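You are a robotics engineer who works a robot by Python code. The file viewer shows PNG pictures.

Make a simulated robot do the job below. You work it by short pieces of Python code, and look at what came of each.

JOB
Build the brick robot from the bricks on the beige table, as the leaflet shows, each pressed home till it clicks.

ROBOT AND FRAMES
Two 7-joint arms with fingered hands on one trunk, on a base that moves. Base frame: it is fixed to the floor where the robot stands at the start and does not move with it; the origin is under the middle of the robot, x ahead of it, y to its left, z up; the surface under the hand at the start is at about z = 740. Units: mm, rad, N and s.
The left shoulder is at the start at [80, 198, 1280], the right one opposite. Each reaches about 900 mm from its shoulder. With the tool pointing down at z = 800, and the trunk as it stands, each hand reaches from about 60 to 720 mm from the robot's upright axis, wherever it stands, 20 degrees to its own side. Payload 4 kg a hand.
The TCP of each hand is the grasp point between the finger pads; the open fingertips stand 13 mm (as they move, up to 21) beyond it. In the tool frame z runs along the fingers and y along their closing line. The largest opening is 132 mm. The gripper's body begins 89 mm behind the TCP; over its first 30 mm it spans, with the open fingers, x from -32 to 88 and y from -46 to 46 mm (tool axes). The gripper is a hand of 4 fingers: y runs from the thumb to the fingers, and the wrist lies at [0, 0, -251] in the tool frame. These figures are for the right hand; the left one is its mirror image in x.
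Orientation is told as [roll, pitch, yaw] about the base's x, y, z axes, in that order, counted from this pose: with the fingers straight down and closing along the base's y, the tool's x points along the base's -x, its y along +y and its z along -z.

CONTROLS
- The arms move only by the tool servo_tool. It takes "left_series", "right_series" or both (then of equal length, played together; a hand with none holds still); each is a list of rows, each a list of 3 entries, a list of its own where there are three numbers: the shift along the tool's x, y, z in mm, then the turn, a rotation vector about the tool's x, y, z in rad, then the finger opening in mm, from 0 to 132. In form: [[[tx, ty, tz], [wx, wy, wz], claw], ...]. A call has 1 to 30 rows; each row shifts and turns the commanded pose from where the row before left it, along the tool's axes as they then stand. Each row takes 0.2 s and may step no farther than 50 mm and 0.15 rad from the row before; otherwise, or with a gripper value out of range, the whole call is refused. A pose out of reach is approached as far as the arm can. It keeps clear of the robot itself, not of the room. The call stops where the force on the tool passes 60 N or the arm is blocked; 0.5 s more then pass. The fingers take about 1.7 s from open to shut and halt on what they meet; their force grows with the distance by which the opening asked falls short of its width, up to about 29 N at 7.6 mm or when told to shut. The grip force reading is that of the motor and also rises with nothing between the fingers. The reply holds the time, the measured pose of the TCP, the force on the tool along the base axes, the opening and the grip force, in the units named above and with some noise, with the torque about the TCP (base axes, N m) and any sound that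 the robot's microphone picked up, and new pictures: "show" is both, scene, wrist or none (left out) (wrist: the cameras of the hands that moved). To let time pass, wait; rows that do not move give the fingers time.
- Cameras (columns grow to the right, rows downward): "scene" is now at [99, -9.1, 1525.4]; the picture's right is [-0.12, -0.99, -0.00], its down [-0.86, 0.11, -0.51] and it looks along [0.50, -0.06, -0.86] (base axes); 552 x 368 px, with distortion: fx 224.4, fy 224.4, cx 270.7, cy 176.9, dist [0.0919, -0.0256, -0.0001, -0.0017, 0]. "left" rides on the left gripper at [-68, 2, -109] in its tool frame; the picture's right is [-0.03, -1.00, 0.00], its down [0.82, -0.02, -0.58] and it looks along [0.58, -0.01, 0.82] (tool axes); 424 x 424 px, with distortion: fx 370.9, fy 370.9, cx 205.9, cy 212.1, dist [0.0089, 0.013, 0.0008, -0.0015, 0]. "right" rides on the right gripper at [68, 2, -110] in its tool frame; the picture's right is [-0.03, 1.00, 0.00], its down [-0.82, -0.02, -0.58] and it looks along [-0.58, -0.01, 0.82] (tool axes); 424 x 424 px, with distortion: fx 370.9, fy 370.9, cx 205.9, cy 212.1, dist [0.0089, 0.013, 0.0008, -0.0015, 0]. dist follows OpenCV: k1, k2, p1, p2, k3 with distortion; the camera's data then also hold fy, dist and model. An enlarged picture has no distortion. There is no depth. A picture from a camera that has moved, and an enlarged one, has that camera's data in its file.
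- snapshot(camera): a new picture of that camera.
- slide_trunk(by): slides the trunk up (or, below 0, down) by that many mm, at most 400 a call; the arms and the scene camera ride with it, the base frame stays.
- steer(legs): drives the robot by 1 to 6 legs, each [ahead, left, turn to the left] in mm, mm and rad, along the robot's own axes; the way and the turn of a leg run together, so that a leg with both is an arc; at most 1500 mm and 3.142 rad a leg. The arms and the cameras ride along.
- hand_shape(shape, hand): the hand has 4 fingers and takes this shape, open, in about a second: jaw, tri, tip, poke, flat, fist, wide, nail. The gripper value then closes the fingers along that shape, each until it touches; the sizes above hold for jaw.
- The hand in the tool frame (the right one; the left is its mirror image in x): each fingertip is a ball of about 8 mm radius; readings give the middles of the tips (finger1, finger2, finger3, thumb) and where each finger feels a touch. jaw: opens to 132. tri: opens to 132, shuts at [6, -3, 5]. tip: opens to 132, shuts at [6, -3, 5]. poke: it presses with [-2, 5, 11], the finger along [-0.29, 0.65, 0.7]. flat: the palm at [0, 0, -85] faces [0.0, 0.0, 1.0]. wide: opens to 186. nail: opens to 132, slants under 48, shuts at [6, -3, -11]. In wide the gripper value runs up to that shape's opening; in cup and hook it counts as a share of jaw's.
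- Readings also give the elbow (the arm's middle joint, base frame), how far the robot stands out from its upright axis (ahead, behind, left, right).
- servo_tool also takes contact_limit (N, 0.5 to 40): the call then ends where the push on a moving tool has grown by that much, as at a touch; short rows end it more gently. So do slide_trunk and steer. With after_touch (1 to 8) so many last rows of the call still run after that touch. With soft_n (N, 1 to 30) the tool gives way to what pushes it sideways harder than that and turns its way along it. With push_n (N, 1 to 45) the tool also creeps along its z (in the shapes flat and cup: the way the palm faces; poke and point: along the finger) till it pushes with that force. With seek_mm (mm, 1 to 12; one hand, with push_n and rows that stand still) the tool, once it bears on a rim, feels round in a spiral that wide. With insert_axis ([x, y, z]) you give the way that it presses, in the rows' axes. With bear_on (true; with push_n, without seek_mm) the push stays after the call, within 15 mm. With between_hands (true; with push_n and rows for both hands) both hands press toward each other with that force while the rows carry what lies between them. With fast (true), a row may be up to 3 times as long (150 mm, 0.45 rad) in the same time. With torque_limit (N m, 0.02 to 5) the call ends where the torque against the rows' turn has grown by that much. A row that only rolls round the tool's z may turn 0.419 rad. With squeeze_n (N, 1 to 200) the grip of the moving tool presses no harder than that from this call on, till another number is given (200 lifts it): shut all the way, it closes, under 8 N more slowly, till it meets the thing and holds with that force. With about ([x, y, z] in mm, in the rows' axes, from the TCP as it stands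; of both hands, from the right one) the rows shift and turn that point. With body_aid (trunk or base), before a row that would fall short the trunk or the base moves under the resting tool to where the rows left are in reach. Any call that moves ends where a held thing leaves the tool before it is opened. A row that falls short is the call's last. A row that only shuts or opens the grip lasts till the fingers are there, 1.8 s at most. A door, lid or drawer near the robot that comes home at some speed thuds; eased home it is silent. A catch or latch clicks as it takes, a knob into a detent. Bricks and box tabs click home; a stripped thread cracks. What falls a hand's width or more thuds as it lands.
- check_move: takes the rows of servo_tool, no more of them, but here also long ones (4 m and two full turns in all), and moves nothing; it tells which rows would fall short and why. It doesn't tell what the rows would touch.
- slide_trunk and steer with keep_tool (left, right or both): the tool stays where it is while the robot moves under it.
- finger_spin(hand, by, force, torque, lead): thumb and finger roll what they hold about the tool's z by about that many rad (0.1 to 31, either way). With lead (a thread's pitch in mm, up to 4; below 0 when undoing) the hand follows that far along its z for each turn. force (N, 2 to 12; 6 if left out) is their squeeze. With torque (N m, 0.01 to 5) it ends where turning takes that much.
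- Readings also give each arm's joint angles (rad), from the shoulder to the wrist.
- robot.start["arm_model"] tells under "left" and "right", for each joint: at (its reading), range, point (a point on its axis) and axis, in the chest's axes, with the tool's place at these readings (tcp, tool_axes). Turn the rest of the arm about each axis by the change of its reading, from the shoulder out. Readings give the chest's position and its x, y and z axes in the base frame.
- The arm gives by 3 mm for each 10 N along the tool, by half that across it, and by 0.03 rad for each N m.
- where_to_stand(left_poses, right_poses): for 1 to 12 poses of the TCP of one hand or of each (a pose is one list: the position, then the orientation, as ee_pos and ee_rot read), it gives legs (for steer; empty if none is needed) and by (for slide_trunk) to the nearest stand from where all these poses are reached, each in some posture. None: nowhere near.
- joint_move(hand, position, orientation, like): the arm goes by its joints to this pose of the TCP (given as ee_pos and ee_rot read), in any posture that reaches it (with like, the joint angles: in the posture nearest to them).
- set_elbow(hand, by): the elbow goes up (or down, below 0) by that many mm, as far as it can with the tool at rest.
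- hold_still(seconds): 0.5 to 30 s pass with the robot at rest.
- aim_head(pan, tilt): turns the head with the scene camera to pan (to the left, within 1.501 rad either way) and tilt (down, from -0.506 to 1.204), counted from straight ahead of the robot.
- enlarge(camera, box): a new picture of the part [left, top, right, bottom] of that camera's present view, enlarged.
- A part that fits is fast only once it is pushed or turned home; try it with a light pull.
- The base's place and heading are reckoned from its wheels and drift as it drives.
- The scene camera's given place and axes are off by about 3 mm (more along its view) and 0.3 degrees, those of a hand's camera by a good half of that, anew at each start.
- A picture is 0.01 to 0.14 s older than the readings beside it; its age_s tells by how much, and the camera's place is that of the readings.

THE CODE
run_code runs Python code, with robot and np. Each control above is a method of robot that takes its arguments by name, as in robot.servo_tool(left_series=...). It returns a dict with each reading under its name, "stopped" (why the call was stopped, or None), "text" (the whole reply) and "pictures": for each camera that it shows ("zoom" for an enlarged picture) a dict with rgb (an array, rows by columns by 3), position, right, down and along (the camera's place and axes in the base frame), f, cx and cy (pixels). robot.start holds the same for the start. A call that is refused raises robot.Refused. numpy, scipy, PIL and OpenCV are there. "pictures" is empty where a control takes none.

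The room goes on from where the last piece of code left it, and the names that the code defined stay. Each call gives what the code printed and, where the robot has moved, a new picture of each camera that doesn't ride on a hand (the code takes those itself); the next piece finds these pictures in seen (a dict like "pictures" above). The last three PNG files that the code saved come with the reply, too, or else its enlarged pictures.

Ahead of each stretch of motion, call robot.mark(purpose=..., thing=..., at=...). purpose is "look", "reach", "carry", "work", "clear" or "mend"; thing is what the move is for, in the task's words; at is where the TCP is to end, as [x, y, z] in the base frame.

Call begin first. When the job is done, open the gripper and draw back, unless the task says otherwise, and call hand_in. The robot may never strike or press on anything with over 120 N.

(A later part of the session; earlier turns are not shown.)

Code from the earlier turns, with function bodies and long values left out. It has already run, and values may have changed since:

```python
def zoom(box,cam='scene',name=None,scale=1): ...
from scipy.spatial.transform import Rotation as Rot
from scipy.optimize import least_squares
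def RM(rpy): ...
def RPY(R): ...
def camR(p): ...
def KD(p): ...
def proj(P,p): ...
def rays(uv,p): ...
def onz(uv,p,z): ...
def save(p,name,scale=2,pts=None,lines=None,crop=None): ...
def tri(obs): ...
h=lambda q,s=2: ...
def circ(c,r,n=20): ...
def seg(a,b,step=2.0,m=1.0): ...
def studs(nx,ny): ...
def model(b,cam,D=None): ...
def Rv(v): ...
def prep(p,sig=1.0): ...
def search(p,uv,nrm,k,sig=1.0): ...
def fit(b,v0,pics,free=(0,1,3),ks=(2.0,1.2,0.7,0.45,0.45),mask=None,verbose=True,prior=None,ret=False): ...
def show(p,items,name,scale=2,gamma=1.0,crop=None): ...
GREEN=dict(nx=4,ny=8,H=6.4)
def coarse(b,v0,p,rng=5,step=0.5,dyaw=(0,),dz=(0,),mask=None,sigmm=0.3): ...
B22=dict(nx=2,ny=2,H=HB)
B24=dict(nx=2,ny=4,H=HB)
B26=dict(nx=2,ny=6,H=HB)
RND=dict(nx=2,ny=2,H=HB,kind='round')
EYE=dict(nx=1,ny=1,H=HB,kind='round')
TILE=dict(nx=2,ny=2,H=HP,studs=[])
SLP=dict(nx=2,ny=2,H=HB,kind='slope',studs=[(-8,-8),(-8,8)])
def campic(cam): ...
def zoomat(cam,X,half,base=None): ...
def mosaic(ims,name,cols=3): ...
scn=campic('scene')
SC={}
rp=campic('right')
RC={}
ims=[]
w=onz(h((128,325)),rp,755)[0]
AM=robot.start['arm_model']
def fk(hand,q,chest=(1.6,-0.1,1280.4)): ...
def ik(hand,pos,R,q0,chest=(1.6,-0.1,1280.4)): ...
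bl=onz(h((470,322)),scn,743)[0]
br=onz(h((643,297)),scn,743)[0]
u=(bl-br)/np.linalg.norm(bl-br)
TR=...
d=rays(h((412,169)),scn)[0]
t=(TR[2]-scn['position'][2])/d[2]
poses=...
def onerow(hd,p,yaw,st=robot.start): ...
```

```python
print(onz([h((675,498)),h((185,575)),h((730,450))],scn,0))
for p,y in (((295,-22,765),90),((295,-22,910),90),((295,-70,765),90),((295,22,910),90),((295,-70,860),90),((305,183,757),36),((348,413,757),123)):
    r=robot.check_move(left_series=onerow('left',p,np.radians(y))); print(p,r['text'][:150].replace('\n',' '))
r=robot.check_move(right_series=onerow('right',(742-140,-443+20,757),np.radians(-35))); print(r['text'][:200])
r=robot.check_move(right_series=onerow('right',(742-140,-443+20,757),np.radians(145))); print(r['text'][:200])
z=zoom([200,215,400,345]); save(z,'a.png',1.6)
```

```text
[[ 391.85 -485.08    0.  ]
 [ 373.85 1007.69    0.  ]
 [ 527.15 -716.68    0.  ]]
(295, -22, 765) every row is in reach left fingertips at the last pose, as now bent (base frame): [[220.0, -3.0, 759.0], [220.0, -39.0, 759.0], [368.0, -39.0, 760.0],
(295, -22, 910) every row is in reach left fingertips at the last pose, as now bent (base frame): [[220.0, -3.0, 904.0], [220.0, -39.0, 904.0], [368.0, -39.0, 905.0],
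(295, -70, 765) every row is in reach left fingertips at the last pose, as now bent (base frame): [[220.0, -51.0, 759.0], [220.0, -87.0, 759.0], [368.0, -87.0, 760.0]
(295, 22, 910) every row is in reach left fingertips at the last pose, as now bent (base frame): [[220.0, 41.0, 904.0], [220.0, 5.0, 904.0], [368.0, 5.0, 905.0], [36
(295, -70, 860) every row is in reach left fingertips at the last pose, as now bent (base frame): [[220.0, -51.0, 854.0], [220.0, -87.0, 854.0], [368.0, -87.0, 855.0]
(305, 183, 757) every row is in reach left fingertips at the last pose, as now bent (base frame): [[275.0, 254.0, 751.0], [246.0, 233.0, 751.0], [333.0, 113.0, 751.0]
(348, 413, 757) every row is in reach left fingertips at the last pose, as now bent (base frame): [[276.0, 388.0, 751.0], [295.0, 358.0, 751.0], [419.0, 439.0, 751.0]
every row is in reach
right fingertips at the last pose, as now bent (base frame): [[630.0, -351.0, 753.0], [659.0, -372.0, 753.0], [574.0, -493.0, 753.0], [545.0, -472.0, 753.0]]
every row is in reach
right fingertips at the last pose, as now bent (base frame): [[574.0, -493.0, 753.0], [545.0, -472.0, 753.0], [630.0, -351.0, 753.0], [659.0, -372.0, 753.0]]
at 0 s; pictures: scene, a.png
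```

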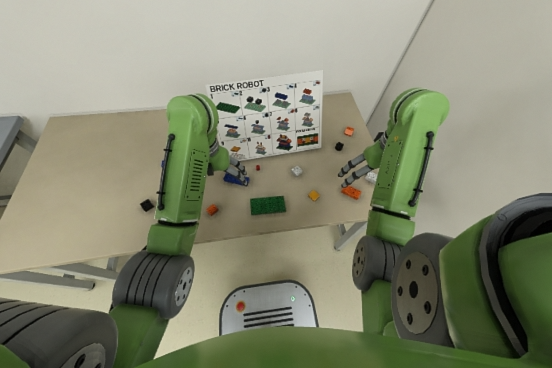

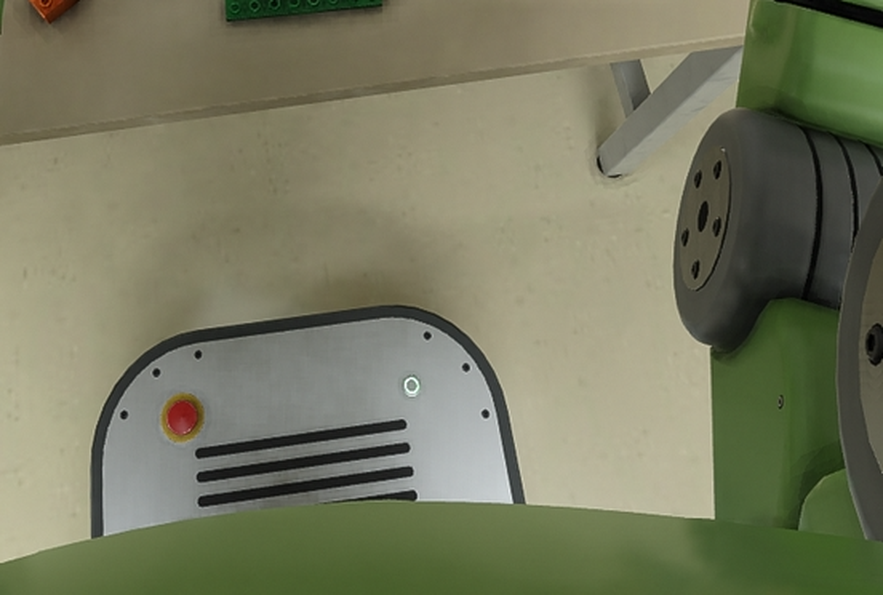

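```python
ST=dict(robot.start)
def upd(r):
    for k,v in r.items():
        if k not in ('pictures',): ST[k]=v
    return r
robot.mark(purpose='reach',thing='bricks on the table',at=[588,78,941])
r=upd(robot.steer(legs=[[140,-20,0]])); print(r['text'])
scn=campic('scene'); lp=campic('left'); rp=campic('right')
save(scn,'a.png',2); save(lp,'b.png',2)
```

```text
time_s: 2.0
left_ee_pos: [587.3, 77.4, 940.0]
left_ee_rot: [0.002, 0.004, 0.001]
left_contact_force: [-0.7, -0.1, -0.7]
left_moment: [-0.01, -0.02, 0.0]
left_gripper_width: 132.1
left_gripper_force: 0.0
left_shape: jaw
left_fingertips: [[-17.9, 74.1, 5.0], [18.0, 73.4, 5.4], [17.7, -74.4, 5.0], [-17.9, -74.2, 5.1]]
left_joint angles: [-0.262, -0.457, 1.555, 0.946, 1.899, 2.803, -2.55]
left_elbow: [307.8, 153.9, 1086.1]
right_ee_pos: [544.8, -361.2, 939.8]
right_ee_rot: [0.001, 0.001, 0.001]
right_contact_force: [-0.5, 0.2, 0.6]
right_moment: [0.0, 0.0, 0.0]
right_gripper_width: 131.8
right_gripper_force: 0.1
right_shape: jaw
right_fingertips: [[17.9, 73.8, 4.9], [-18.3, 74.0, 4.1], [-18.1, -73.4, 4.6], [18.5, -73.8, 5.1]]
right_joint angles: [0.415, -0.588, 1.595, 1.054, 1.847, 2.861, -0.14]
right_elbow: [280.0, -244.9, 1080.4]
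trunk travel left (down, up): [-690.0, 150.0]
robot x, y, heading: [135.5, -18.3, 0.004]
stands out: [544.0, 275.0, 282.0, 424.0]
chest position: [141.8, -20.8, 1280.2]
chest axes: [[1.0, -0.0006, -0.0025], [0.0006, 1.0, 0.0007], [0.0025, -0.0007, 1.0]]
head pan, tilt: [-0.124, 1.038]
at 2 s; pictures: scene, a.png, b.png
```

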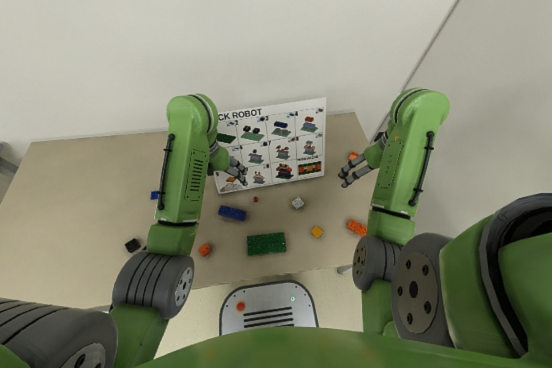

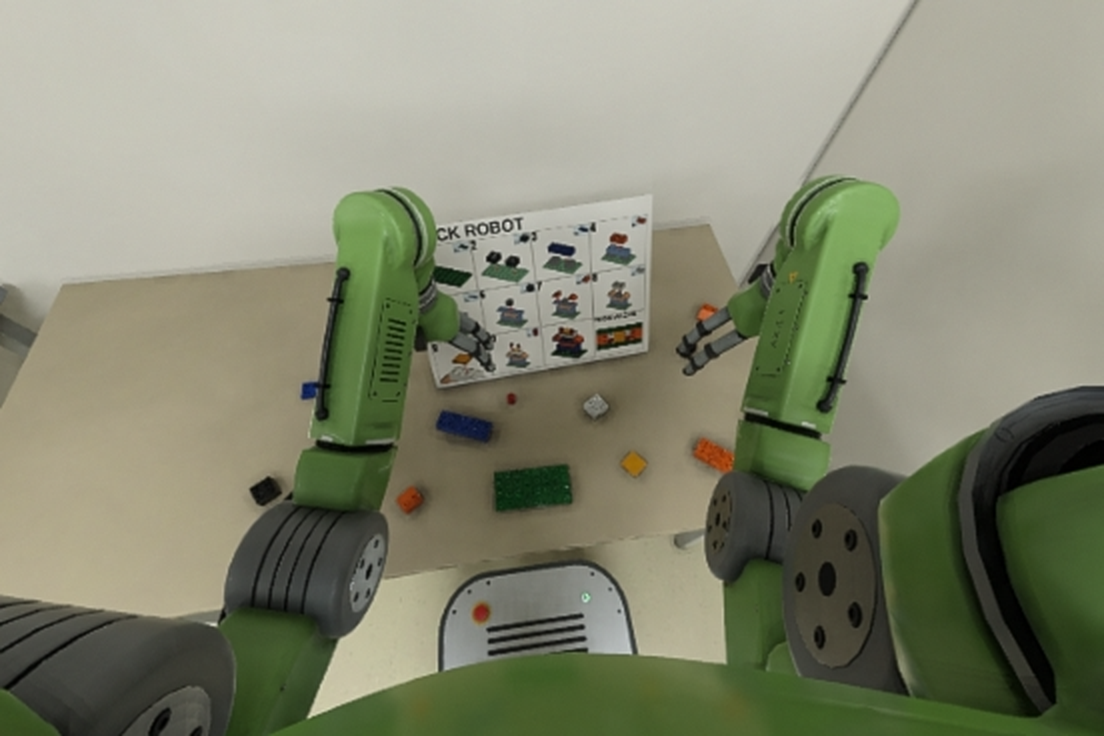

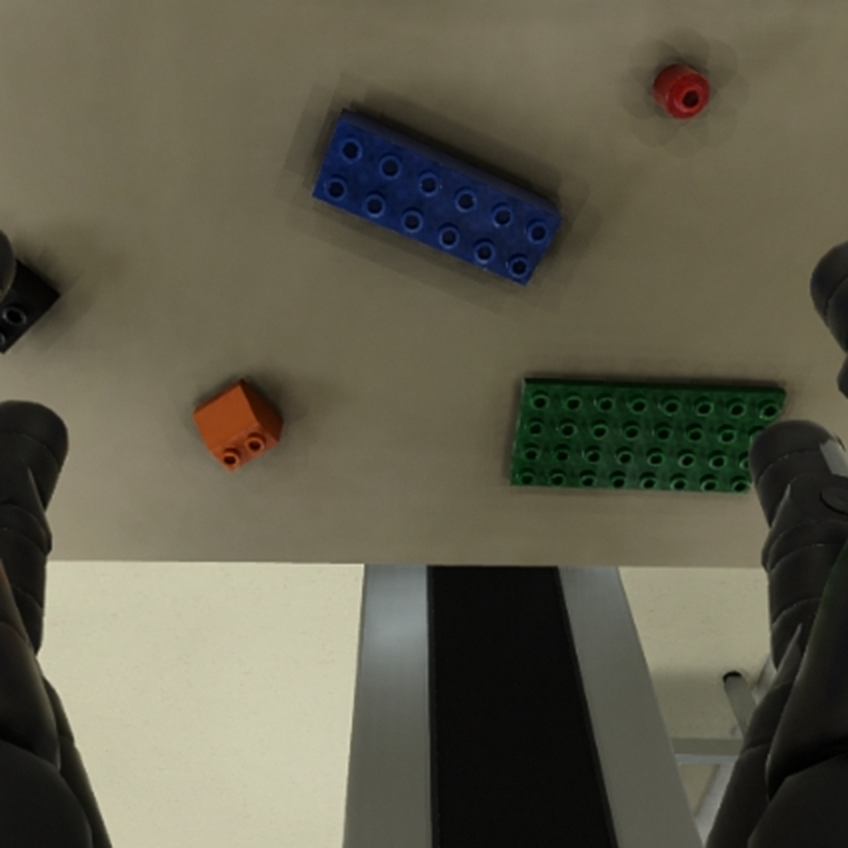

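```python
ims=[]; LC={}
print(onz(h((13,316)),lp,763.6),onz(h((59,295)),lp,740))
for k,b,v0 in [('green',GREEN,[435,-42,740,-0.02]),('blue6',B26,SC['blue6']),('slopeL',SLP,SC['slopeL']),('red1',EYE,SC['red1'])]:
    v0=np.array(list(v0)+[0]*(6-len(v0)),float); v0[2]=740
    z=zoomat('left',v0[:3]+[0,0,10],b['ny']*8+16,lp)
    v=coarse(b,v0,z,rng=7,step=0.7,dyaw=np.radians(np.arange(-2,3,1)),sigmm=0.4)
    print('L',k,end=' '); v=fit(b,v,[z],free=(0,1,2,3) if k!='red1' else (0,1)); LC[k]=v
    ims.append(show(z,[(b,v)],None,scale=1,gamma=0.8))
z=zoom([0,120,64,184],cam='left'); 
c=onz(h((13,316)),lp,763.6)[0]
v=coarse(B22,[c[0],c[1]+8,740,0],z,rng=10,step=0.7,dyaw=np.radians(np.arange(0,90,3))); v=fit(B22,v,[z]); LC['black2']=v
ims.append(show(z,[(B22,v)],None,scale=1,gamma=0.6))
SC['green']=np.array([433,-39,743,-0.02,0,0])
for k,b in [('green',GREEN),('blue6',B26),('slopeL',SLP),('red1',EYE),('black1',B22),('tile',TILE)]:
    v0=SC[k].copy()
    z=zoomat('scene',v0[:3]+[0,0,10],max(b['ny']*8+12,36),scn)
    v=coarse(b,v0,z,rng=7,step=0.7,dyaw=np.radians(np.arange(-2,3,1)),sigmm=0.4)
    print('S',k,end=' '); v=fit(b,v,[z],free=(0,1,3) if k!='red1' else (0,1)); SC[k]=v
mosaic(ims,'a.png')
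```

```text
[[505.6  246.64 763.6 ]] [[504.4  236.69 740.  ]]
L green fit [433.67 -42.46 740.7 ] deg [-1.17  0.    0.  ] n 1050 / 1547 med 0.065 inl 0.85
L blue6 fit [555.88  67.07 740.19] deg [157.88   0.     0.  ] n 502 / 693 med 0.048 inl 0.95
L slopeL fit [438.07 162.75 737.06] deg [36.1  0.   0. ] n 174 / 203 med 0.045 inl 0.97
L red1 fit [599.24 -22.04 740.  ] deg [2. 0. 0.] n 106 / 129 med 0.055 inl 0.91
fit [506.04 257.55 740.  ] deg [41.54  0.    0.  ] n 75 / 247 med 0.053 inl 0.95
S green fit [432.73 -37.82 743.  ] deg [-1.06  0.    0.  ] n 1227 / 1537 med 0.060 inl 0.91
S blue6 fit [555.02  71.8  743.  ] deg [157.97   0.     0.  ] n 550 / 693 med 0.056 inl 0.94
S slopeL fit [439.49 166.6  743.  ] deg [36.19  0.    0.  ] n 139 / 210 med 0.041 inl 0.94
S red1 fit [598.86 -17.16 743.  ] deg [1. 0. 0.] n 61 / 129 med 0.066 inl 0.89
S black1 fit [485.53 395.27 743.  ] deg [33.22  0.    0.  ] n 207 / 277 med 0.056 inl 0.99
S tile fit [ 450.99 -217.98  743.  ] deg [38.12  0.    0.  ] n 60 / 99 med 0.075 inl 0.98
at 2 s; pictures: a.png
```

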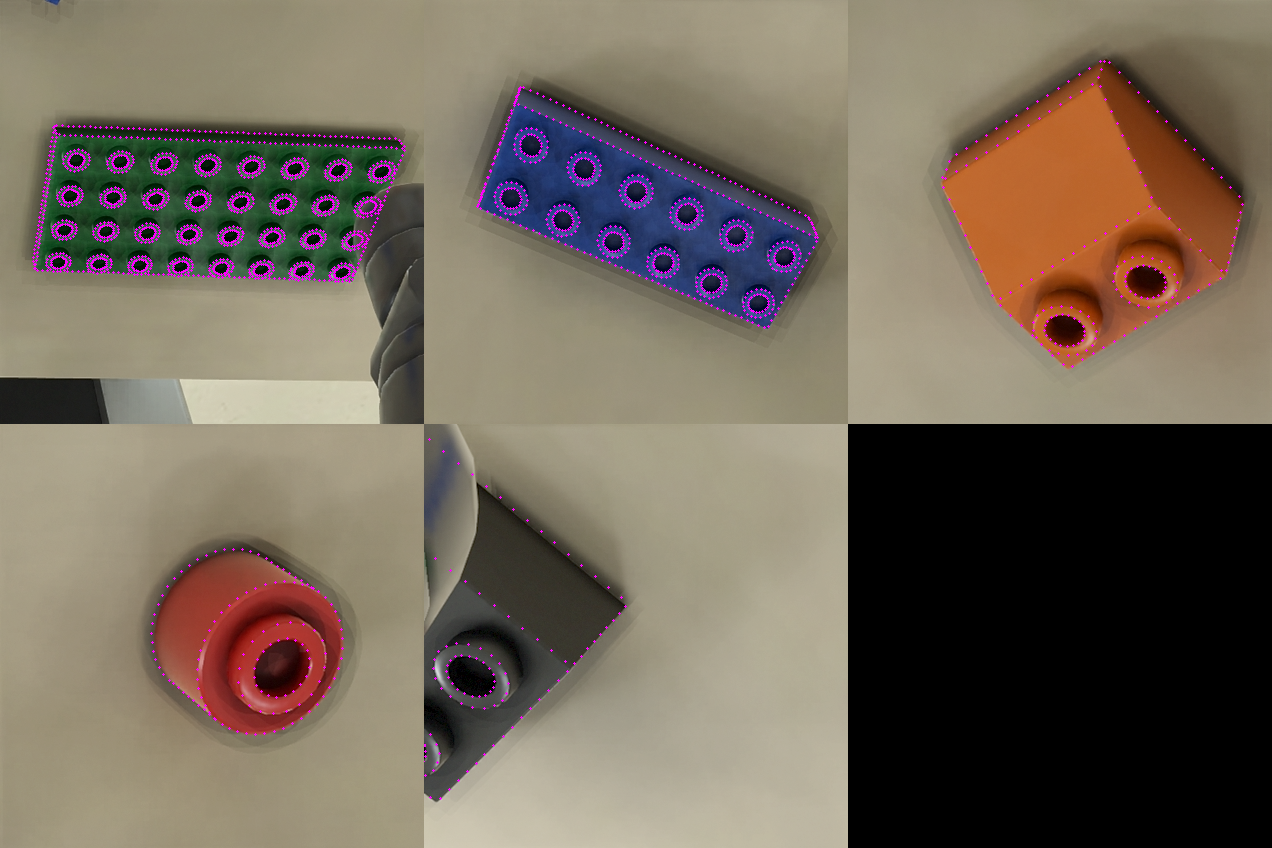

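```python
robot.mark(purpose='reach',thing='black 2x2 brick',at=[506,257,760])
r=upd(robot.hand_shape(shape='tip',hand='left')); print(r['text'])
lp=campic('left'); save(lp,'a.png',2)
z=zoom([200,130,270,190]); save(z,'b.png',1.5)
```

```text
time_s: 2.9
left_ee_pos: [585.9, 78.6, 941.3]
left_ee_rot: [0.001, 0.002, 0.001]
left_contact_force: [-0.7, 1.1, -0.5]
left_moment: [0.0, -0.03, 0.04]
left_gripper_width: 132.1
left_gripper_force: 0.0
left_shape: tip
left_fingertips: [[-17.9, 74.1, 5.0], [18.0, 73.4, 5.4], [17.7, -74.4, 5.0], [-17.9, -74.2, 5.1]]
left_joint angles: [-0.262, -0.456, 1.555, 0.946, 1.899, 2.803, -2.55]
left_elbow: [307.8, 153.9, 1086.1]
right_ee_pos: [543.6, -360.7, 940.9]
right_ee_rot: [0.001, 0.001, 0.001]
right_contact_force: [-0.3, -0.6, -0.2]
right_moment: [-0.05, -0.01, 0.02]
right_gripper_width: 131.8
right_gripper_force: 0.1
right_shape: jaw
right_fingertips: [[17.9, 73.8, 4.9], [-18.3, 74.0, 4.1], [-18.1, -73.4, 4.6], [18.5, -73.8, 5.1]]
right_joint angles: [0.415, -0.586, 1.593, 1.054, 1.847, 2.861, -0.14]
right_elbow: [280.0, -244.9, 1080.4]
trunk travel left (down, up): [-690.0, 150.0]
robot x, y, heading: [135.4, -18.3, 0.004]
stands out: [543.0, 275.0, 282.0, 424.0]
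chest position: [138.8, -21.0, 1280.6]
chest axes: [[1.0, -0.0006, -0.0013], [0.0006, 1.0, 0.0005], [0.0013, -0.0005, 1.0]]
head pan, tilt: [-0.124, 1.038]
at 3 s; pictures: scene, a.png, b.png
```

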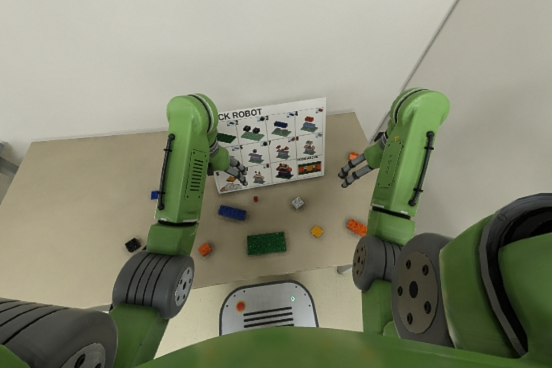

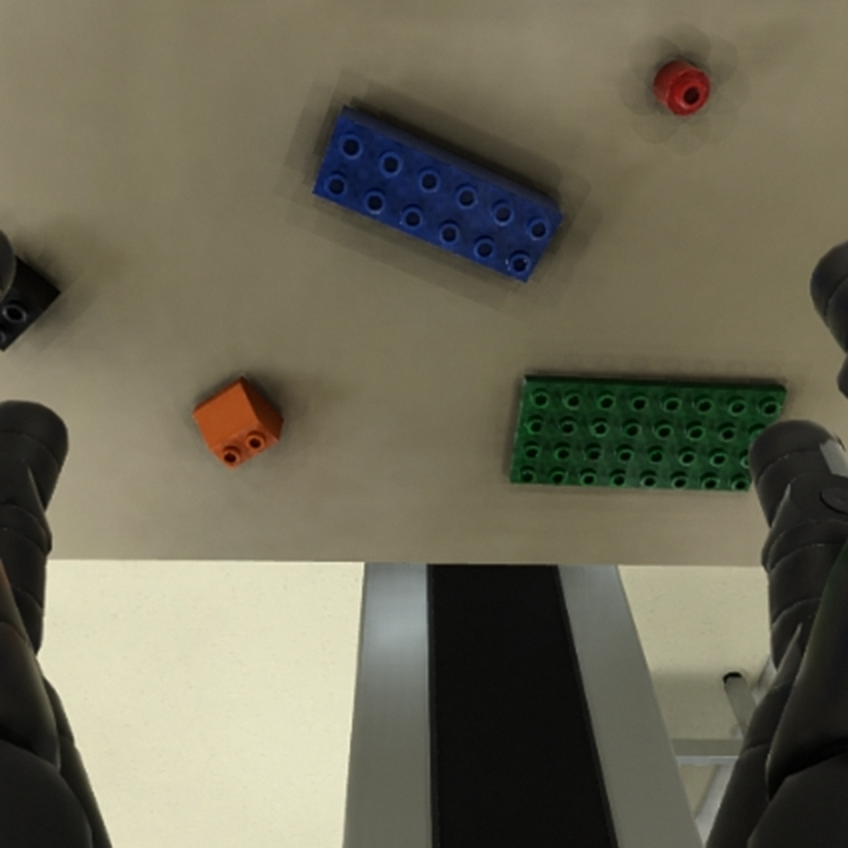

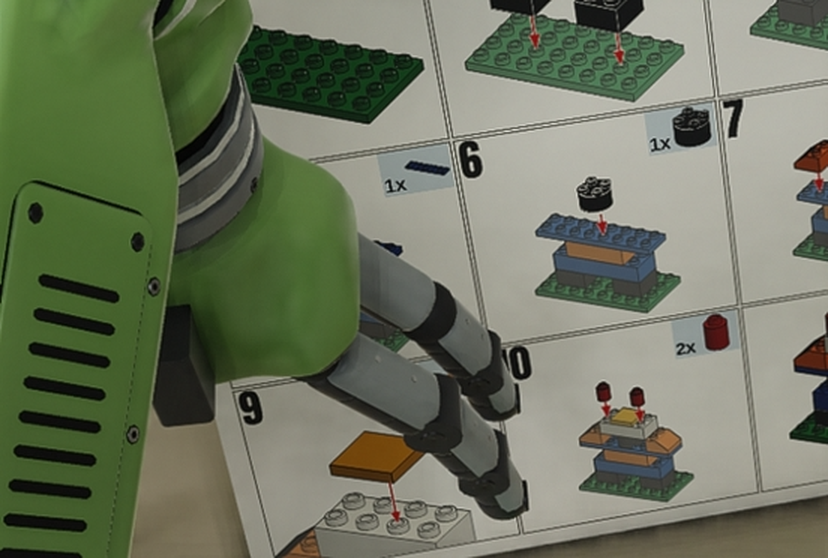

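```python
from scipy.spatial.transform import Slerp
CMD={hd:[np.array(ST[hd+'_ee_pos'],float),RM(ST[hd+'_ee_rot']),132.0] for hd in ('left','right')}
def meas(hd): return np.array(ST[hd+'_ee_pos'],float),RM(ST[hd+'_ee_rot'])
def sync(hd): CMD[hd][0],CMD[hd][1]=meas(hd)
def Y(deg): return RM([0,0,np.radians(deg)])
def plan(hd,pts,R=None,g=None,vmax=40,wmax=0.13,blend=40,rspan=(0,1),gspan=(0,1),n=None):
    p0,Ra,g0=CMD[hd]; R=Ra if R is None else R; g=g0 if g is None else g
    W=[p0]+[np.array(p,float) for p in pts]; C=[W[0]]
    for i in range(1,len(W)-1):
        a,b,c=W[i-1:i+2]; la,lc=np.linalg.norm(a-b),np.linalg.norm(c-b)
        s=b+(a-b)/max(la,1e-6)*min(blend,la*.5); e=b+(c-b)/max(lc,1e-6)*min(blend,lc*.5)
        for t in np.linspace(0,1,12): C.append((1-t)**2*s+2*t*(1-t)*b+t*t*e)
    C.append(W[-1]); C=np.array(C); S=np.r_[0,np.cumsum(np.linalg.norm(np.diff(C,axis=0),axis=1)+1e-9)]
    w=Rot.from_matrix(Ra.T@R).as_rotvec(); ang=np.linalg.norm(w)
    N=n or 1
    while True:
        k=np.arange(N); sp=np.minimum(np.minimum((k+1)/2.5,(N-k)/3.),1); u=np.cumsum(sp)/sp.sum()
        ur=np.clip((u-rspan[0])/(rspan[1]-rspan[0]),0,1); ug=np.clip((u-gspan[0])/(gspan[1]-gspan[0]),0,1)
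        if np.diff(np.r_[0,u]).max()*S[-1]<=vmax and np.diff(np.r_[0,ur]).max()*ang<=wmax: break
        N+=1
    return [(np.array([np.interp(u[i]*S[-1],S,C[:,j]) for j in range(3)]),Ra@Rot.from_rotvec(w*ur[i]).as_matrix(),g0+(g-g0)*ug[i]) for i in range(N)]
def torows(hd,seq):
    p,R,_=CMD[hd]; rows=[]
    for q,Q,g in seq:
        rows.append([(R.T@(q-p)).round(3).tolist(),Rot.from_matrix(R.T@Q).as_rotvec().round(5).tolist(),round(float(g),2)]); p,R=q,Q
    return rows
def brief(r,hds):
    for hd in hds:
        print(hd,'t',r['time_s'],'pos',r[hd+'_ee_pos'],'rot',np.degrees(r[hd+'_ee_rot']),'F',r[hd+'_contact_force'],'M',r[hd+'_moment'],'w',r[hd+'_gripper_width'],'gf',r[hd+'_gripper_force'],'| cmd-meas',CMD[hd][0]-r[hd+'_ee_pos'])
    known=('left_','right_','time_s','trunk','robot x','stands','chest','head pan')
    ex=[l for l in r['text'].split('\n') if not l.startswith(known) or 'touch' in l]
    if ex or r['stopped']: print('   >>',r['stopped'],ex)
def run(quiet=False,**kw):
    seqs={hd:kw.pop(hd) for hd in ('left','right') if hd in kw}; N=max(len(s) for s in seqs.values())
    for hd in seqs: seqs[hd]=list(seqs[hd])+[seqs[hd][-1]]*(N-len(seqs[hd]))
    for i in range(0,N,30):
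        r=upd(robot.servo_tool(**{hd+'_series':torows(hd,s[i:i+30]) for hd,s in seqs.items()},**kw))
        for hd,s in seqs.items(): CMD[hd]=list(s[i:i+30][-1])
        if r['stopped']: break
    if not quiet or r['stopped']: brief(r,seqs)
    if r['stopped'] or 'push_n' in kw:
        for hd in seqs: sync(hd)
    return r
def chk(**kw):
    r=robot.check_move(**{hd+'_series':torows(hd,s[:30]) for hd,s in kw.items()}); t=r['text'].split('\n')[0]; print('check:',t[:300]); return 'every row' in t
Rg=Y(41.5); tgt=np.array([506,257.5,815])+Rg@[12,0,0]
seq=plan('left',[tgt+[0,0,45],tgt],Rg,64,rspan=(0,.85)); print(len(seq))
if chk(left=seq):
    robot.mark(purpose='reach',thing='black 2x2 brick',at=[*tgt[:2],758])
    r=run(left=seq); print(r['left_fingertips'],r['left_joint angles'])
    lp=campic('left'); save(lp,'a.png',2)
```

```text
9
check: every row is in reach
left t 5.0 pos [524.0, 200.2, 884.8] rot [ 0.11 -0.06 29.22] F [0.3, -1.1, 0.7] M [-0.02, -0.01, -0.04] w 78.8 gf 12.3 | cmd-meas [-26.99  49.35 -69.8 ]
   >> stopped in row 7 (left hand): the arm was blocked (arm near the robot's body); the commanded pose is now the measured one ["left joints allow a turn about the tool's z of: [0.873, -5.411]", 'stops so far: 1', "stopped in row 7 (left hand): the arm was blocked (arm near the robot's body); the commanded pose is now the measured one"]
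[[-18.2, 47.0, 5.3], [18.1, 45.2, 6.7], [18.0, -44.9, 6.2], [-16.8, -47.7, 6.1]] [0.077, -0.749, 1.377, 1.379, 2.007, 2.681, -2.271]
at 5 s; pictures: scene, a.png
```

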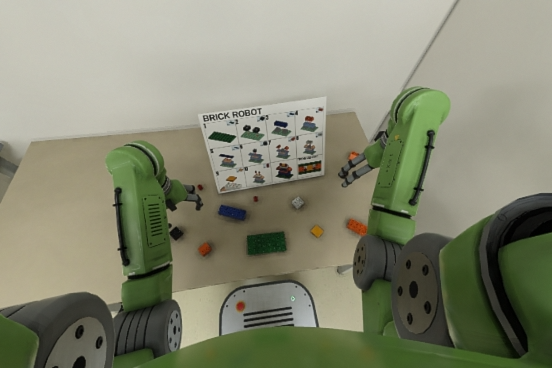

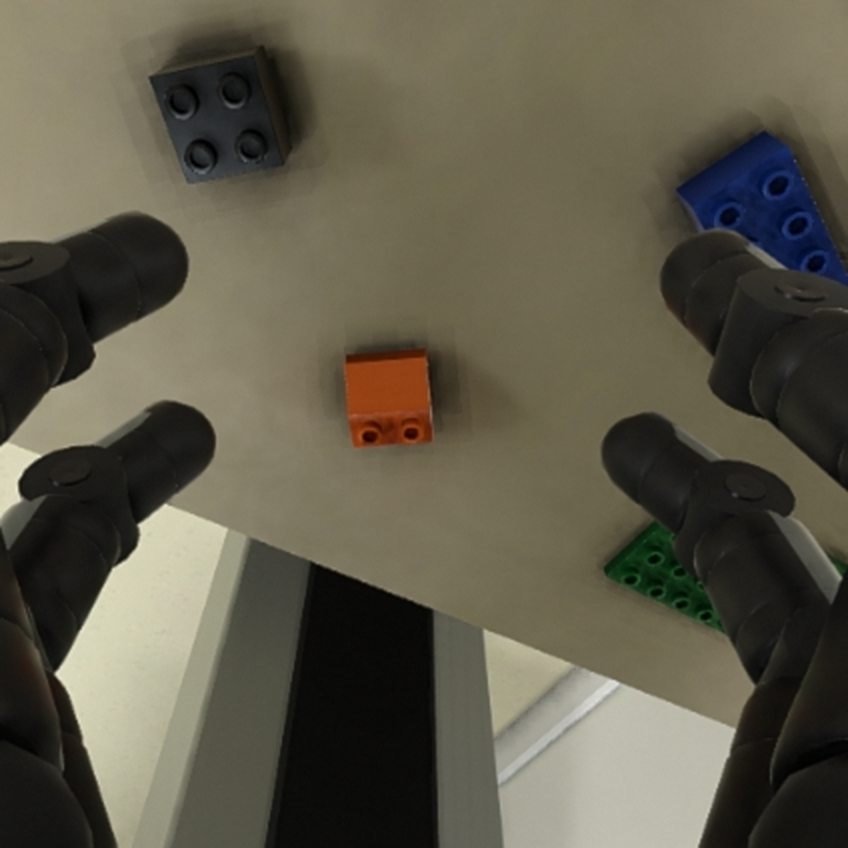

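```python
print(r['text'])
ch=np.array(r['chest position']); print(fk('left',r['left_joint angles'],ch)[2])
for p,R,g in seq: print(p,np.degrees(RPY(R)),g)
seq=plan('left',[tgt],Rg,64,vmax=25); print(robot.check_move(left_series=torows('left',seq))['text'])
scn=campic('scene'); save(scn,'a.png',2)
z=zoom([130,160,230,240]); save(z,'b.png',1.5)
```

```text
time_s: 5.0
left_ee_pos: [524.0, 200.2, 884.8]
left_ee_rot: [0.002, -0.001, 0.51]
left_contact_force: [0.3, -1.1, 0.7]
left_moment: [-0.02, -0.01, -0.04]
left_gripper_width: 78.8
left_gripper_force: 12.3
left_shape: tip
left_fingertips: [[-18.2, 47.0, 5.3], [18.1, 45.2, 6.7], [18.0, -44.9, 6.2], [-16.8, -47.7, 6.1]]
left_joint angles: [0.077, -0.749, 1.377, 1.379, 2.007, 2.681, -2.271]
left_elbow: [232.0, 179.4, 1039.1]
right_ee_pos: [544.1, -360.5, 940.6]
right_ee_rot: [0.001, 0.001, 0.001]
right_contact_force: [0.0, -0.1, -0.6]
right_moment: [-0.02, 0.02, -0.02]
right_gripper_width: 131.8
right_gripper_force: 0.1
right_shape: jaw
right_fingertips: [[17.9, 73.8, 4.9], [-18.3, 74.0, 4.1], [-18.1, -73.4, 4.6], [18.5, -73.8, 5.1]]
right_joint angles: [0.414, -0.588, 1.606, 1.042, 1.841, 2.866, -0.143]
right_elbow: [280.0, -244.9, 1080.4]
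left joints allow a turn about the tool's z of: [0.873, -5.411]
trunk travel left (down, up): [-687.0, 153.0]
robot x, y, heading: [135.3, -18.3, 0.004]
stands out: [473.0, 275.0, 296.0, 424.0]
chest position: [141.8, -20.5, 1279.0]
chest axes: [[1.0, -0.0006, -0.0013], [0.0006, 1.0, 0.0004], [0.0013, -0.0004, 1.0]]
head pan, tilt: [-0.124, 1.038]
stops so far: 1
stopped in row 7 (left hand): the arm was blocked (arm near the robot's body); the commanded pose is now the measured one
[[ 219.7   177.7  1379.2 ]
 [ 219.79  177.68 1279.2 ]
 [ 105.99  168.8  1156.01]
 [ 233.61  178.58 1041.41]
 [ 336.96  186.57 1050.18]
 [ 524.31  201.03 1138.22]
 [ 524.54  201.2  1068.22]]
[580.05  89.85 935.95] [0.06 0.11 2.77] 128.22222222222223
[568.35 112.35 925.25] [0.05 0.09 8.18] 120.66666666666667
[553.73 140.48 911.87] [ 0.05  0.07 14.95] 111.22222222222223
[539.1 168.6 898.5] [ 0.04  0.05 21.73] 101.77777777777777
[524.48 196.73 885.12] [ 0.03  0.03 28.5 ] 92.33333333333333
[509.93 224.71 871.39] [ 0.01  0.01 35.27] 82.88888888888889
[498.23 247.2  849.02] [ 0.   0.  41.5] 73.44444444444444
[497.01 249.55 826.47] [ 0.   0.  41.5] 67.14814814814815
[497.01 249.55 815.  ] [ 0.   0.  41.5] 64.0
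every row is in reach
left fingertips at the last pose, as now bent (base frame): [[479.0, 296.0, 809.0], [452.0, 273.0, 809.0], [513.0, 204.0, 809.0], [542.0, 226.0, 809.0]]
at 5 s; pictures: scene, a.png, b.png
```

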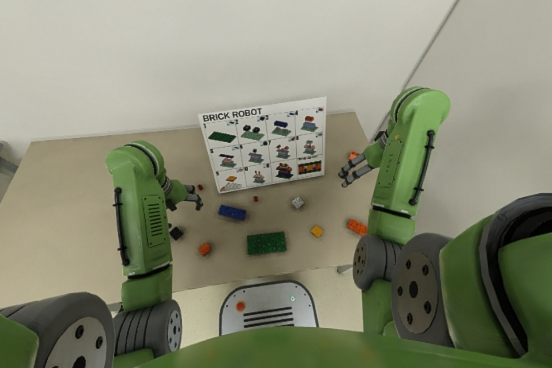

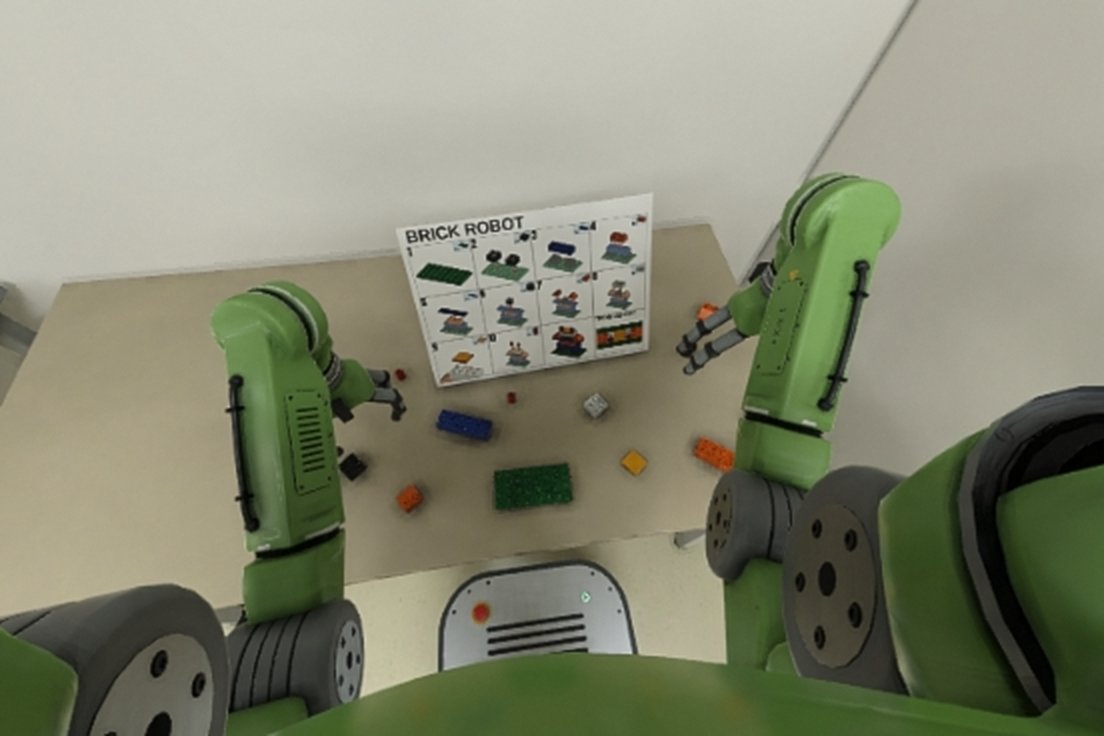

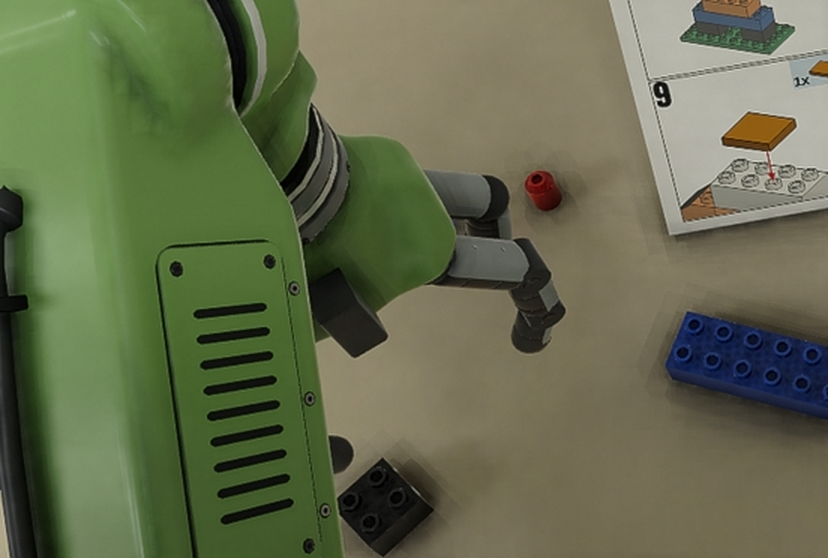

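```python
def locate(cam,b,v0,base=None,rng=6,dyaw=2,free=(0,1,3),name=None,gamma=0.7,half=None,mask=None,tag=''):
    v0=np.array(list(v0)+[0]*(6-len(v0)),float)
    half=half or (max(b['ny']*8+12,36) if cam=='scene' else b['ny']*8+14)
    z=zoomat(cam,v0[:3]+[0,0,b['H']*.6],half,base)
    if b is EYE: free=[i for i in free if i!=3]; dyaw=0
    v=coarse(b,v0,z,rng=rng,step=0.5,dyaw=np.radians(np.arange(-dyaw,dyaw+.1,1 if dyaw<6 else 2)),sigmm=0.35,mask=mask)
    print(cam,tag,end=' '); v=fit(b,v,[z],free=free,ks=(1.2,0.7,0.45,0.45),mask=mask)
    IMS.append(show(z,[(b,v)],name,scale=1.3,gamma=gamma)); return v
IMS=[]
c=onz(h((400,374)),scn,755)[0]
SC['red2']=locate('scene',EYE,[c[0],c[1],743],scn,tag='red2')
SC['black2']=locate('scene',B22,[505,261,743,np.radians(41.5)],scn,tag='black2')
LC['black2']=locate('left',B22,[506,257.5,740,np.radians(41.5)],free=(0,1,2,3),tag='black2')
LC['slopeL']=locate('left',SLP,LC['slopeL'],free=(0,1,2,3),tag='slopeL')
mosaic(IMS,'a.png',2)
Rg=Y(np.degrees(LC['black2'][3])); tgt=np.r_[LC['black2'][:2],812]+Rg@[18,0,0]
seq=plan('left',[tgt+[0,0,25],tgt],Rg,56,vmax=22,rspan=(0,.8))
if chk(left=seq):
    r=run(left=seq); print(r['left_fingertips'],r['left_joint angles'])
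    lp=campic('left'); save(lp,'b.png',2)
```

```text
scene red2 fit [674.47 189.42 743.  ] deg [0. 0. 0.] n 54 / 128 med 0.058 inl 0.96
scene black2 fit [505.07 262.4  743.  ] deg [41.33  0.    0.  ] n 172 / 277 med 0.054 inl 0.98
left black2 fit [506.1  257.83 738.47] deg [41.48  0.    0.  ] n 232 / 277 med 0.046 inl 0.89
left slopeL fit [439.28 160.86 736.53] deg [36.05  0.    0.  ] n 164 / 200 med 0.066 inl 0.91
check: every row is in reach
left t 6.6 pos [513.2, 214.0, 868.8] rot [ 0.23  0.06 32.77] F [0.6, -0.4, -0.1] M [0.02, -0.01, 0.02] w 61.2 gf 0.0 | cmd-meas [-20.59  31.9  -56.8 ]
   >> stopped in row 3 (left hand): the arm was blocked (arm near the robot's body); the commanded pose is now the measured one ["left joints allow a turn about the tool's z of: [0.349, -5.411]", 'stops so far: 2', "stopped in row 3 (left hand): the arm was blocked (arm near the robot's body); the commanded pose is now the measured one"]
[[-18.5, 38.9, 4.1], [17.5, 39.2, 5.9], [18.0, -38.0, 4.4], [-18.0, -38.6, 5.5]] [0.124, -0.726, 1.267, 1.473, 1.993, 2.698, -2.271]
at 7 s; pictures: scene, a.png, b.png
```

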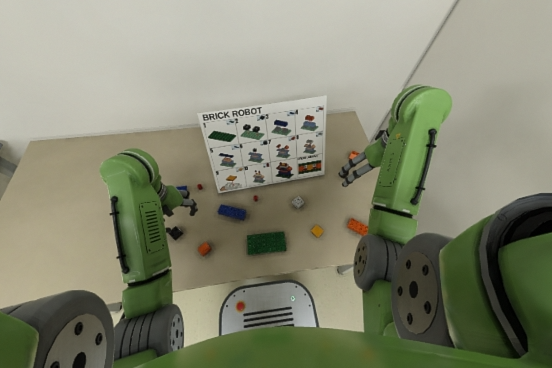

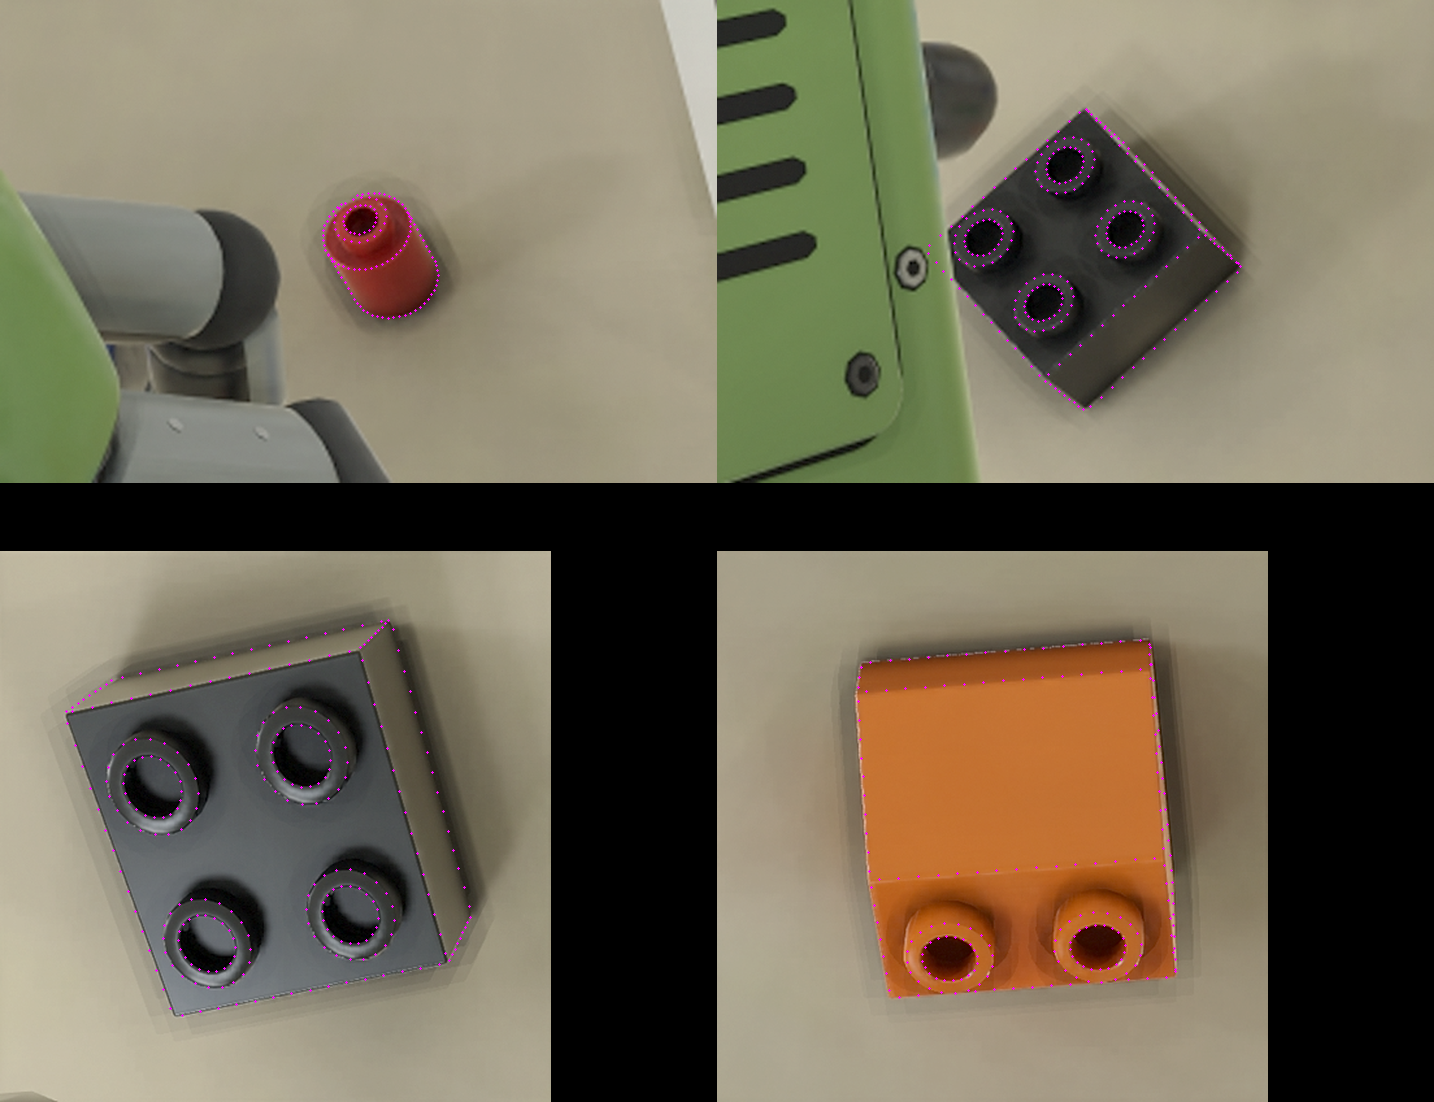

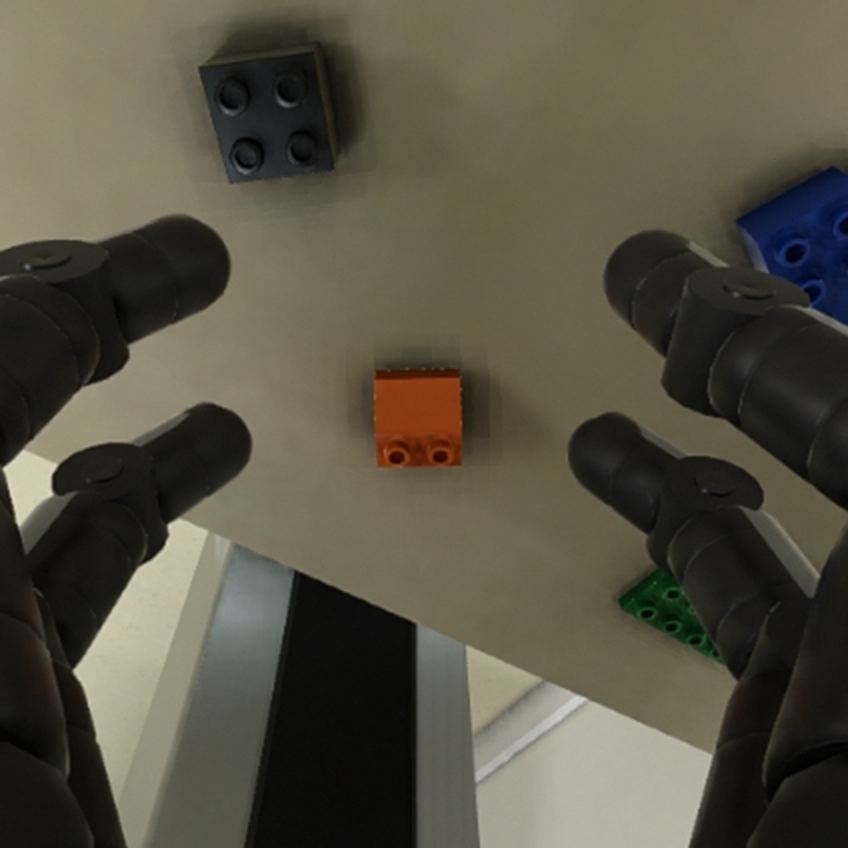

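```python
ch=np.array(ST['chest position'])
def sim(hd,way,q,ch):
    p,R,_=fk(hd,q,ch); out=[]
    for n,p1,y,dz in way:
        R1=Y(y); w=Rot.from_matrix(R.T@R1).as_rotvec(); c1=np.r_[ch[:2],1280+dz]
        for t in np.linspace(0.1,1,10): q,e=ik(hd,p+(np.array(p1)-p)*t,R@Rot.from_rotvec(w*t).as_matrix(),q,ch+(c1-ch)*t)
        p,R,ch=np.array(p1,float),R1,c1; print('  ',n,q,'j3',fk(hd,q,ch)[2][2]-ch,'e %.1f'%e)
for dz in (0,100,140):
    print(dz)
    sim('left',[('now',ST['left_ee_pos'],33,dz),('b2h',(493,246,812),41,dz),('b2',(493,246,758),41,dz),('tg',(434,-28,800),89,dz),('b1h',(495,377,812),123,dz),('b1',(495,377,758),123,dz),('sl',(439,162,812),36,dz),('pl',(669,310,748),90,dz)],np.array(ST['left_joint angles']),ch)
    sim('right',[('now',ST['right_ee_pos'],0,dz),('or',(449,-362,812),52,dz),('tg',(434,-42,850),89,dz),('rnd',(665,-377,758),45,dz),('tile',(454,-220,800),38,dz),('tghi',(434,-42,900),89,dz)],np.array(ST['right_joint angles']),ch)
```

```text
0
   now [ 0.12 -0.71  1.23  1.49  2.01  2.68 -2.25] j3 [ -30.4   184.76 -127.39] e 0.0
   b2h [ 0.24 -0.65  0.95  1.61  2.19  2.46 -2.05] j3 [ -19.93  173.7  -134.04] e 0.0
   b2 [ 0.24 -0.57  0.76  1.59  2.34  2.23 -1.9 ] j3 [  -9.3   176.32 -141.61] e 0.0
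   tg [-0.76 -0.42  0.64  1.74  2.11  2.56 -0.28] j3 [  28.34  245.77 -153.02] e 0.0
   b1h [ 0.62 -0.37  0.81  1.5   2.14  2.52 -1.05] j3 [  29.07  162.63 -156.49] e 0.0
   b1 [ 0.62 -0.3   0.62  1.5   2.31  2.28 -0.88] j3 [  37.65  168.79 -160.17] e 0.0
   sl [-0.07 -0.86  0.92  1.82  2.23  2.41 -1.79] j3 [ -48.26  207.16 -110.18] e 0.0
   pl [ 0.29  0.2   0.45  1.03  2.44  2.07 -0.98] j3 [ 109.55  207.25 -164.5 ] e 0.0
   now [ 0.41 -0.59  1.6   1.04  1.87  2.83 -0.11] j3 [  -6.87 -159.56 -139.69] e 0.0
   or [ 0.56 -0.88  1.26  1.41  2.33  2.25 -0.71] j3 [ -31.61 -128.07 -106.72] e 0.0
   tg [-0.68 -0.86  1.31  1.46  2.2   2.45 -0.25] j3 [ -20.71 -277.45 -109.06] e 0.0
   rnd [ 0.34  0.1   0.75  0.77  2.49  1.98 -0.21] j3 [  94.68 -202.86 -166.66] e 0.0
   tile [ 0.01 -0.91  1.07  1.64  2.33  2.26  0.08] j3 [ -54.42 -195.48 -102.95] e 0.0
   tghi [-0.68 -0.98  1.56  1.39  2.09  2.59 -0.35] j3 [ -30.1  -285.02  -93.2 ] e 0.0
100
   now [ 0.12 -0.54  0.8   1.54  2.32  2.28 -1.94] j3 [  -7.64  187.52 -143.88] e 0.0
   b2h [ 0.24 -0.51  0.64  1.53  2.46  2.04 -1.78] j3 [  -1.56  178.22 -146.36] e 0.0
   b2 [ 0.24 -0.43  0.52  1.42  2.56  1.83 -1.68] j3 [  10.32  181.16 -152.57] e 0.0
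   tg [-0.76 -0.37  0.47  1.56  2.46  2.04  0.06] j3 [  33.88  240.51 -156.22] e 0.0
   b1h [ 0.62 -0.28  0.55  1.41  2.44  2.07 -0.75] j3 [  40.95  171.15 -161.37] e 0.0
   b1 [ 0.62 -0.2   0.42  1.31  2.56  1.85 -0.63] j3 [  50.97  178.36 -164.37] e 0.0
   sl [-0.07 -0.7   0.63  1.7   2.48  1.99 -1.53] j3 [ -30.11  205.84 -128.1 ] e 0.0
   pl [ 0.29  0.36  0.2   0.79  2.66  1.62 -0.77] j3 [ 135.29  214.82 -156.78] e 0.0
   now [ 0.41 -0.44  1.08  1.29  2.14  2.52  0.16] j3 [  12.59 -168.11 -151.64] e 0.0
   or [ 0.56 -0.66  0.86  1.4   2.5   1.95 -0.54] j3 [  -8.9  -142.29 -132.61] e 0.0
   tg [-0.68 -0.66  0.9   1.48  2.41  2.12 -0.03] j3 [  -2.01 -262.34 -132.  ] e 0.0
   rnd [ 0.34  0.31  0.36  0.67  2.66  1.61 -0.04] j3 [ 126.8  -214.34 -159.41] e 0.0
   tile [ 0.01 -0.71  0.72  1.56  2.52  1.92  0.28] j3 [ -30.67 -195.77 -127.69] e 0.0
   tghi [-0.68 -0.74  1.05  1.52  2.29  2.32 -0.15] j3 [  -9.18 -268.14 -124.25] e 0.0
140
   now [ 0.12 -0.49  0.69  1.5   2.42  2.11 -1.84] j3 [  -0.5   188.39 -147.95] e 0.0
   b2h [ 0.24 -0.46  0.55  1.45  2.54  1.88 -1.7 ] j3 [   6.46  180.21 -150.69] e 0.0
   b2 [ 0.24 -0.36  0.43  1.32  2.64  1.67 -1.6 ] j3 [  20.71  183.74 -157.01] e 0.0
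   tg [-0.76 -0.33  0.41  1.46  2.55  1.87  0.15] j3 [  38.55  236.05 -158.59] e 0.0
   b1h [ 0.62 -0.23  0.47  1.33  2.53  1.9  -0.66] j3 [  47.11  175.59 -163.34] e 0.0
   b1 [ 0.62 -0.14  0.34  1.2   2.63  1.68 -0.56] j3 [  59.62  184.6  -166.19] e 0.0
   sl [-0.07 -0.64  0.54  1.62  2.56  1.84 -1.45] j3 [ -22.26  205.27 -134.36] e 0.0
   pl [ 0.29  0.51  0.05  0.61  2.75  1.38 -0.68] j3 [ 157.08  221.24 -146.14] e 0.0
   now [ 0.41 -0.4   0.94  1.31  2.26  2.36  0.27] j3 [  18.8  -170.84 -154.65] e 0.0
   or [ 0.56 -0.58  0.74  1.34  2.57  1.82 -0.47] j3 [   0.14 -147.96 -140.2 ] e 0.0
   tg [-0.68 -0.6   0.78  1.43  2.49  1.98  0.05] j3 [   4.82 -256.81 -138.42] e 0.0
   rnd [0.34 0.47 0.17 0.54 2.74 1.4  0.04] j3 [ 149.49 -222.46 -149.47] e 0.0
   tile [ 0.01 -0.62  0.6   1.5   2.59  1.78  0.34] j3 [ -19.65 -195.91 -136.28] e 0.0
   tghi [-0.68 -0.66  0.89  1.52  2.38  2.18 -0.06] j3 [  -1.1  -261.6  -132.91] e 0.0
at 7 s; pictures: none, as the robot has not moved
```

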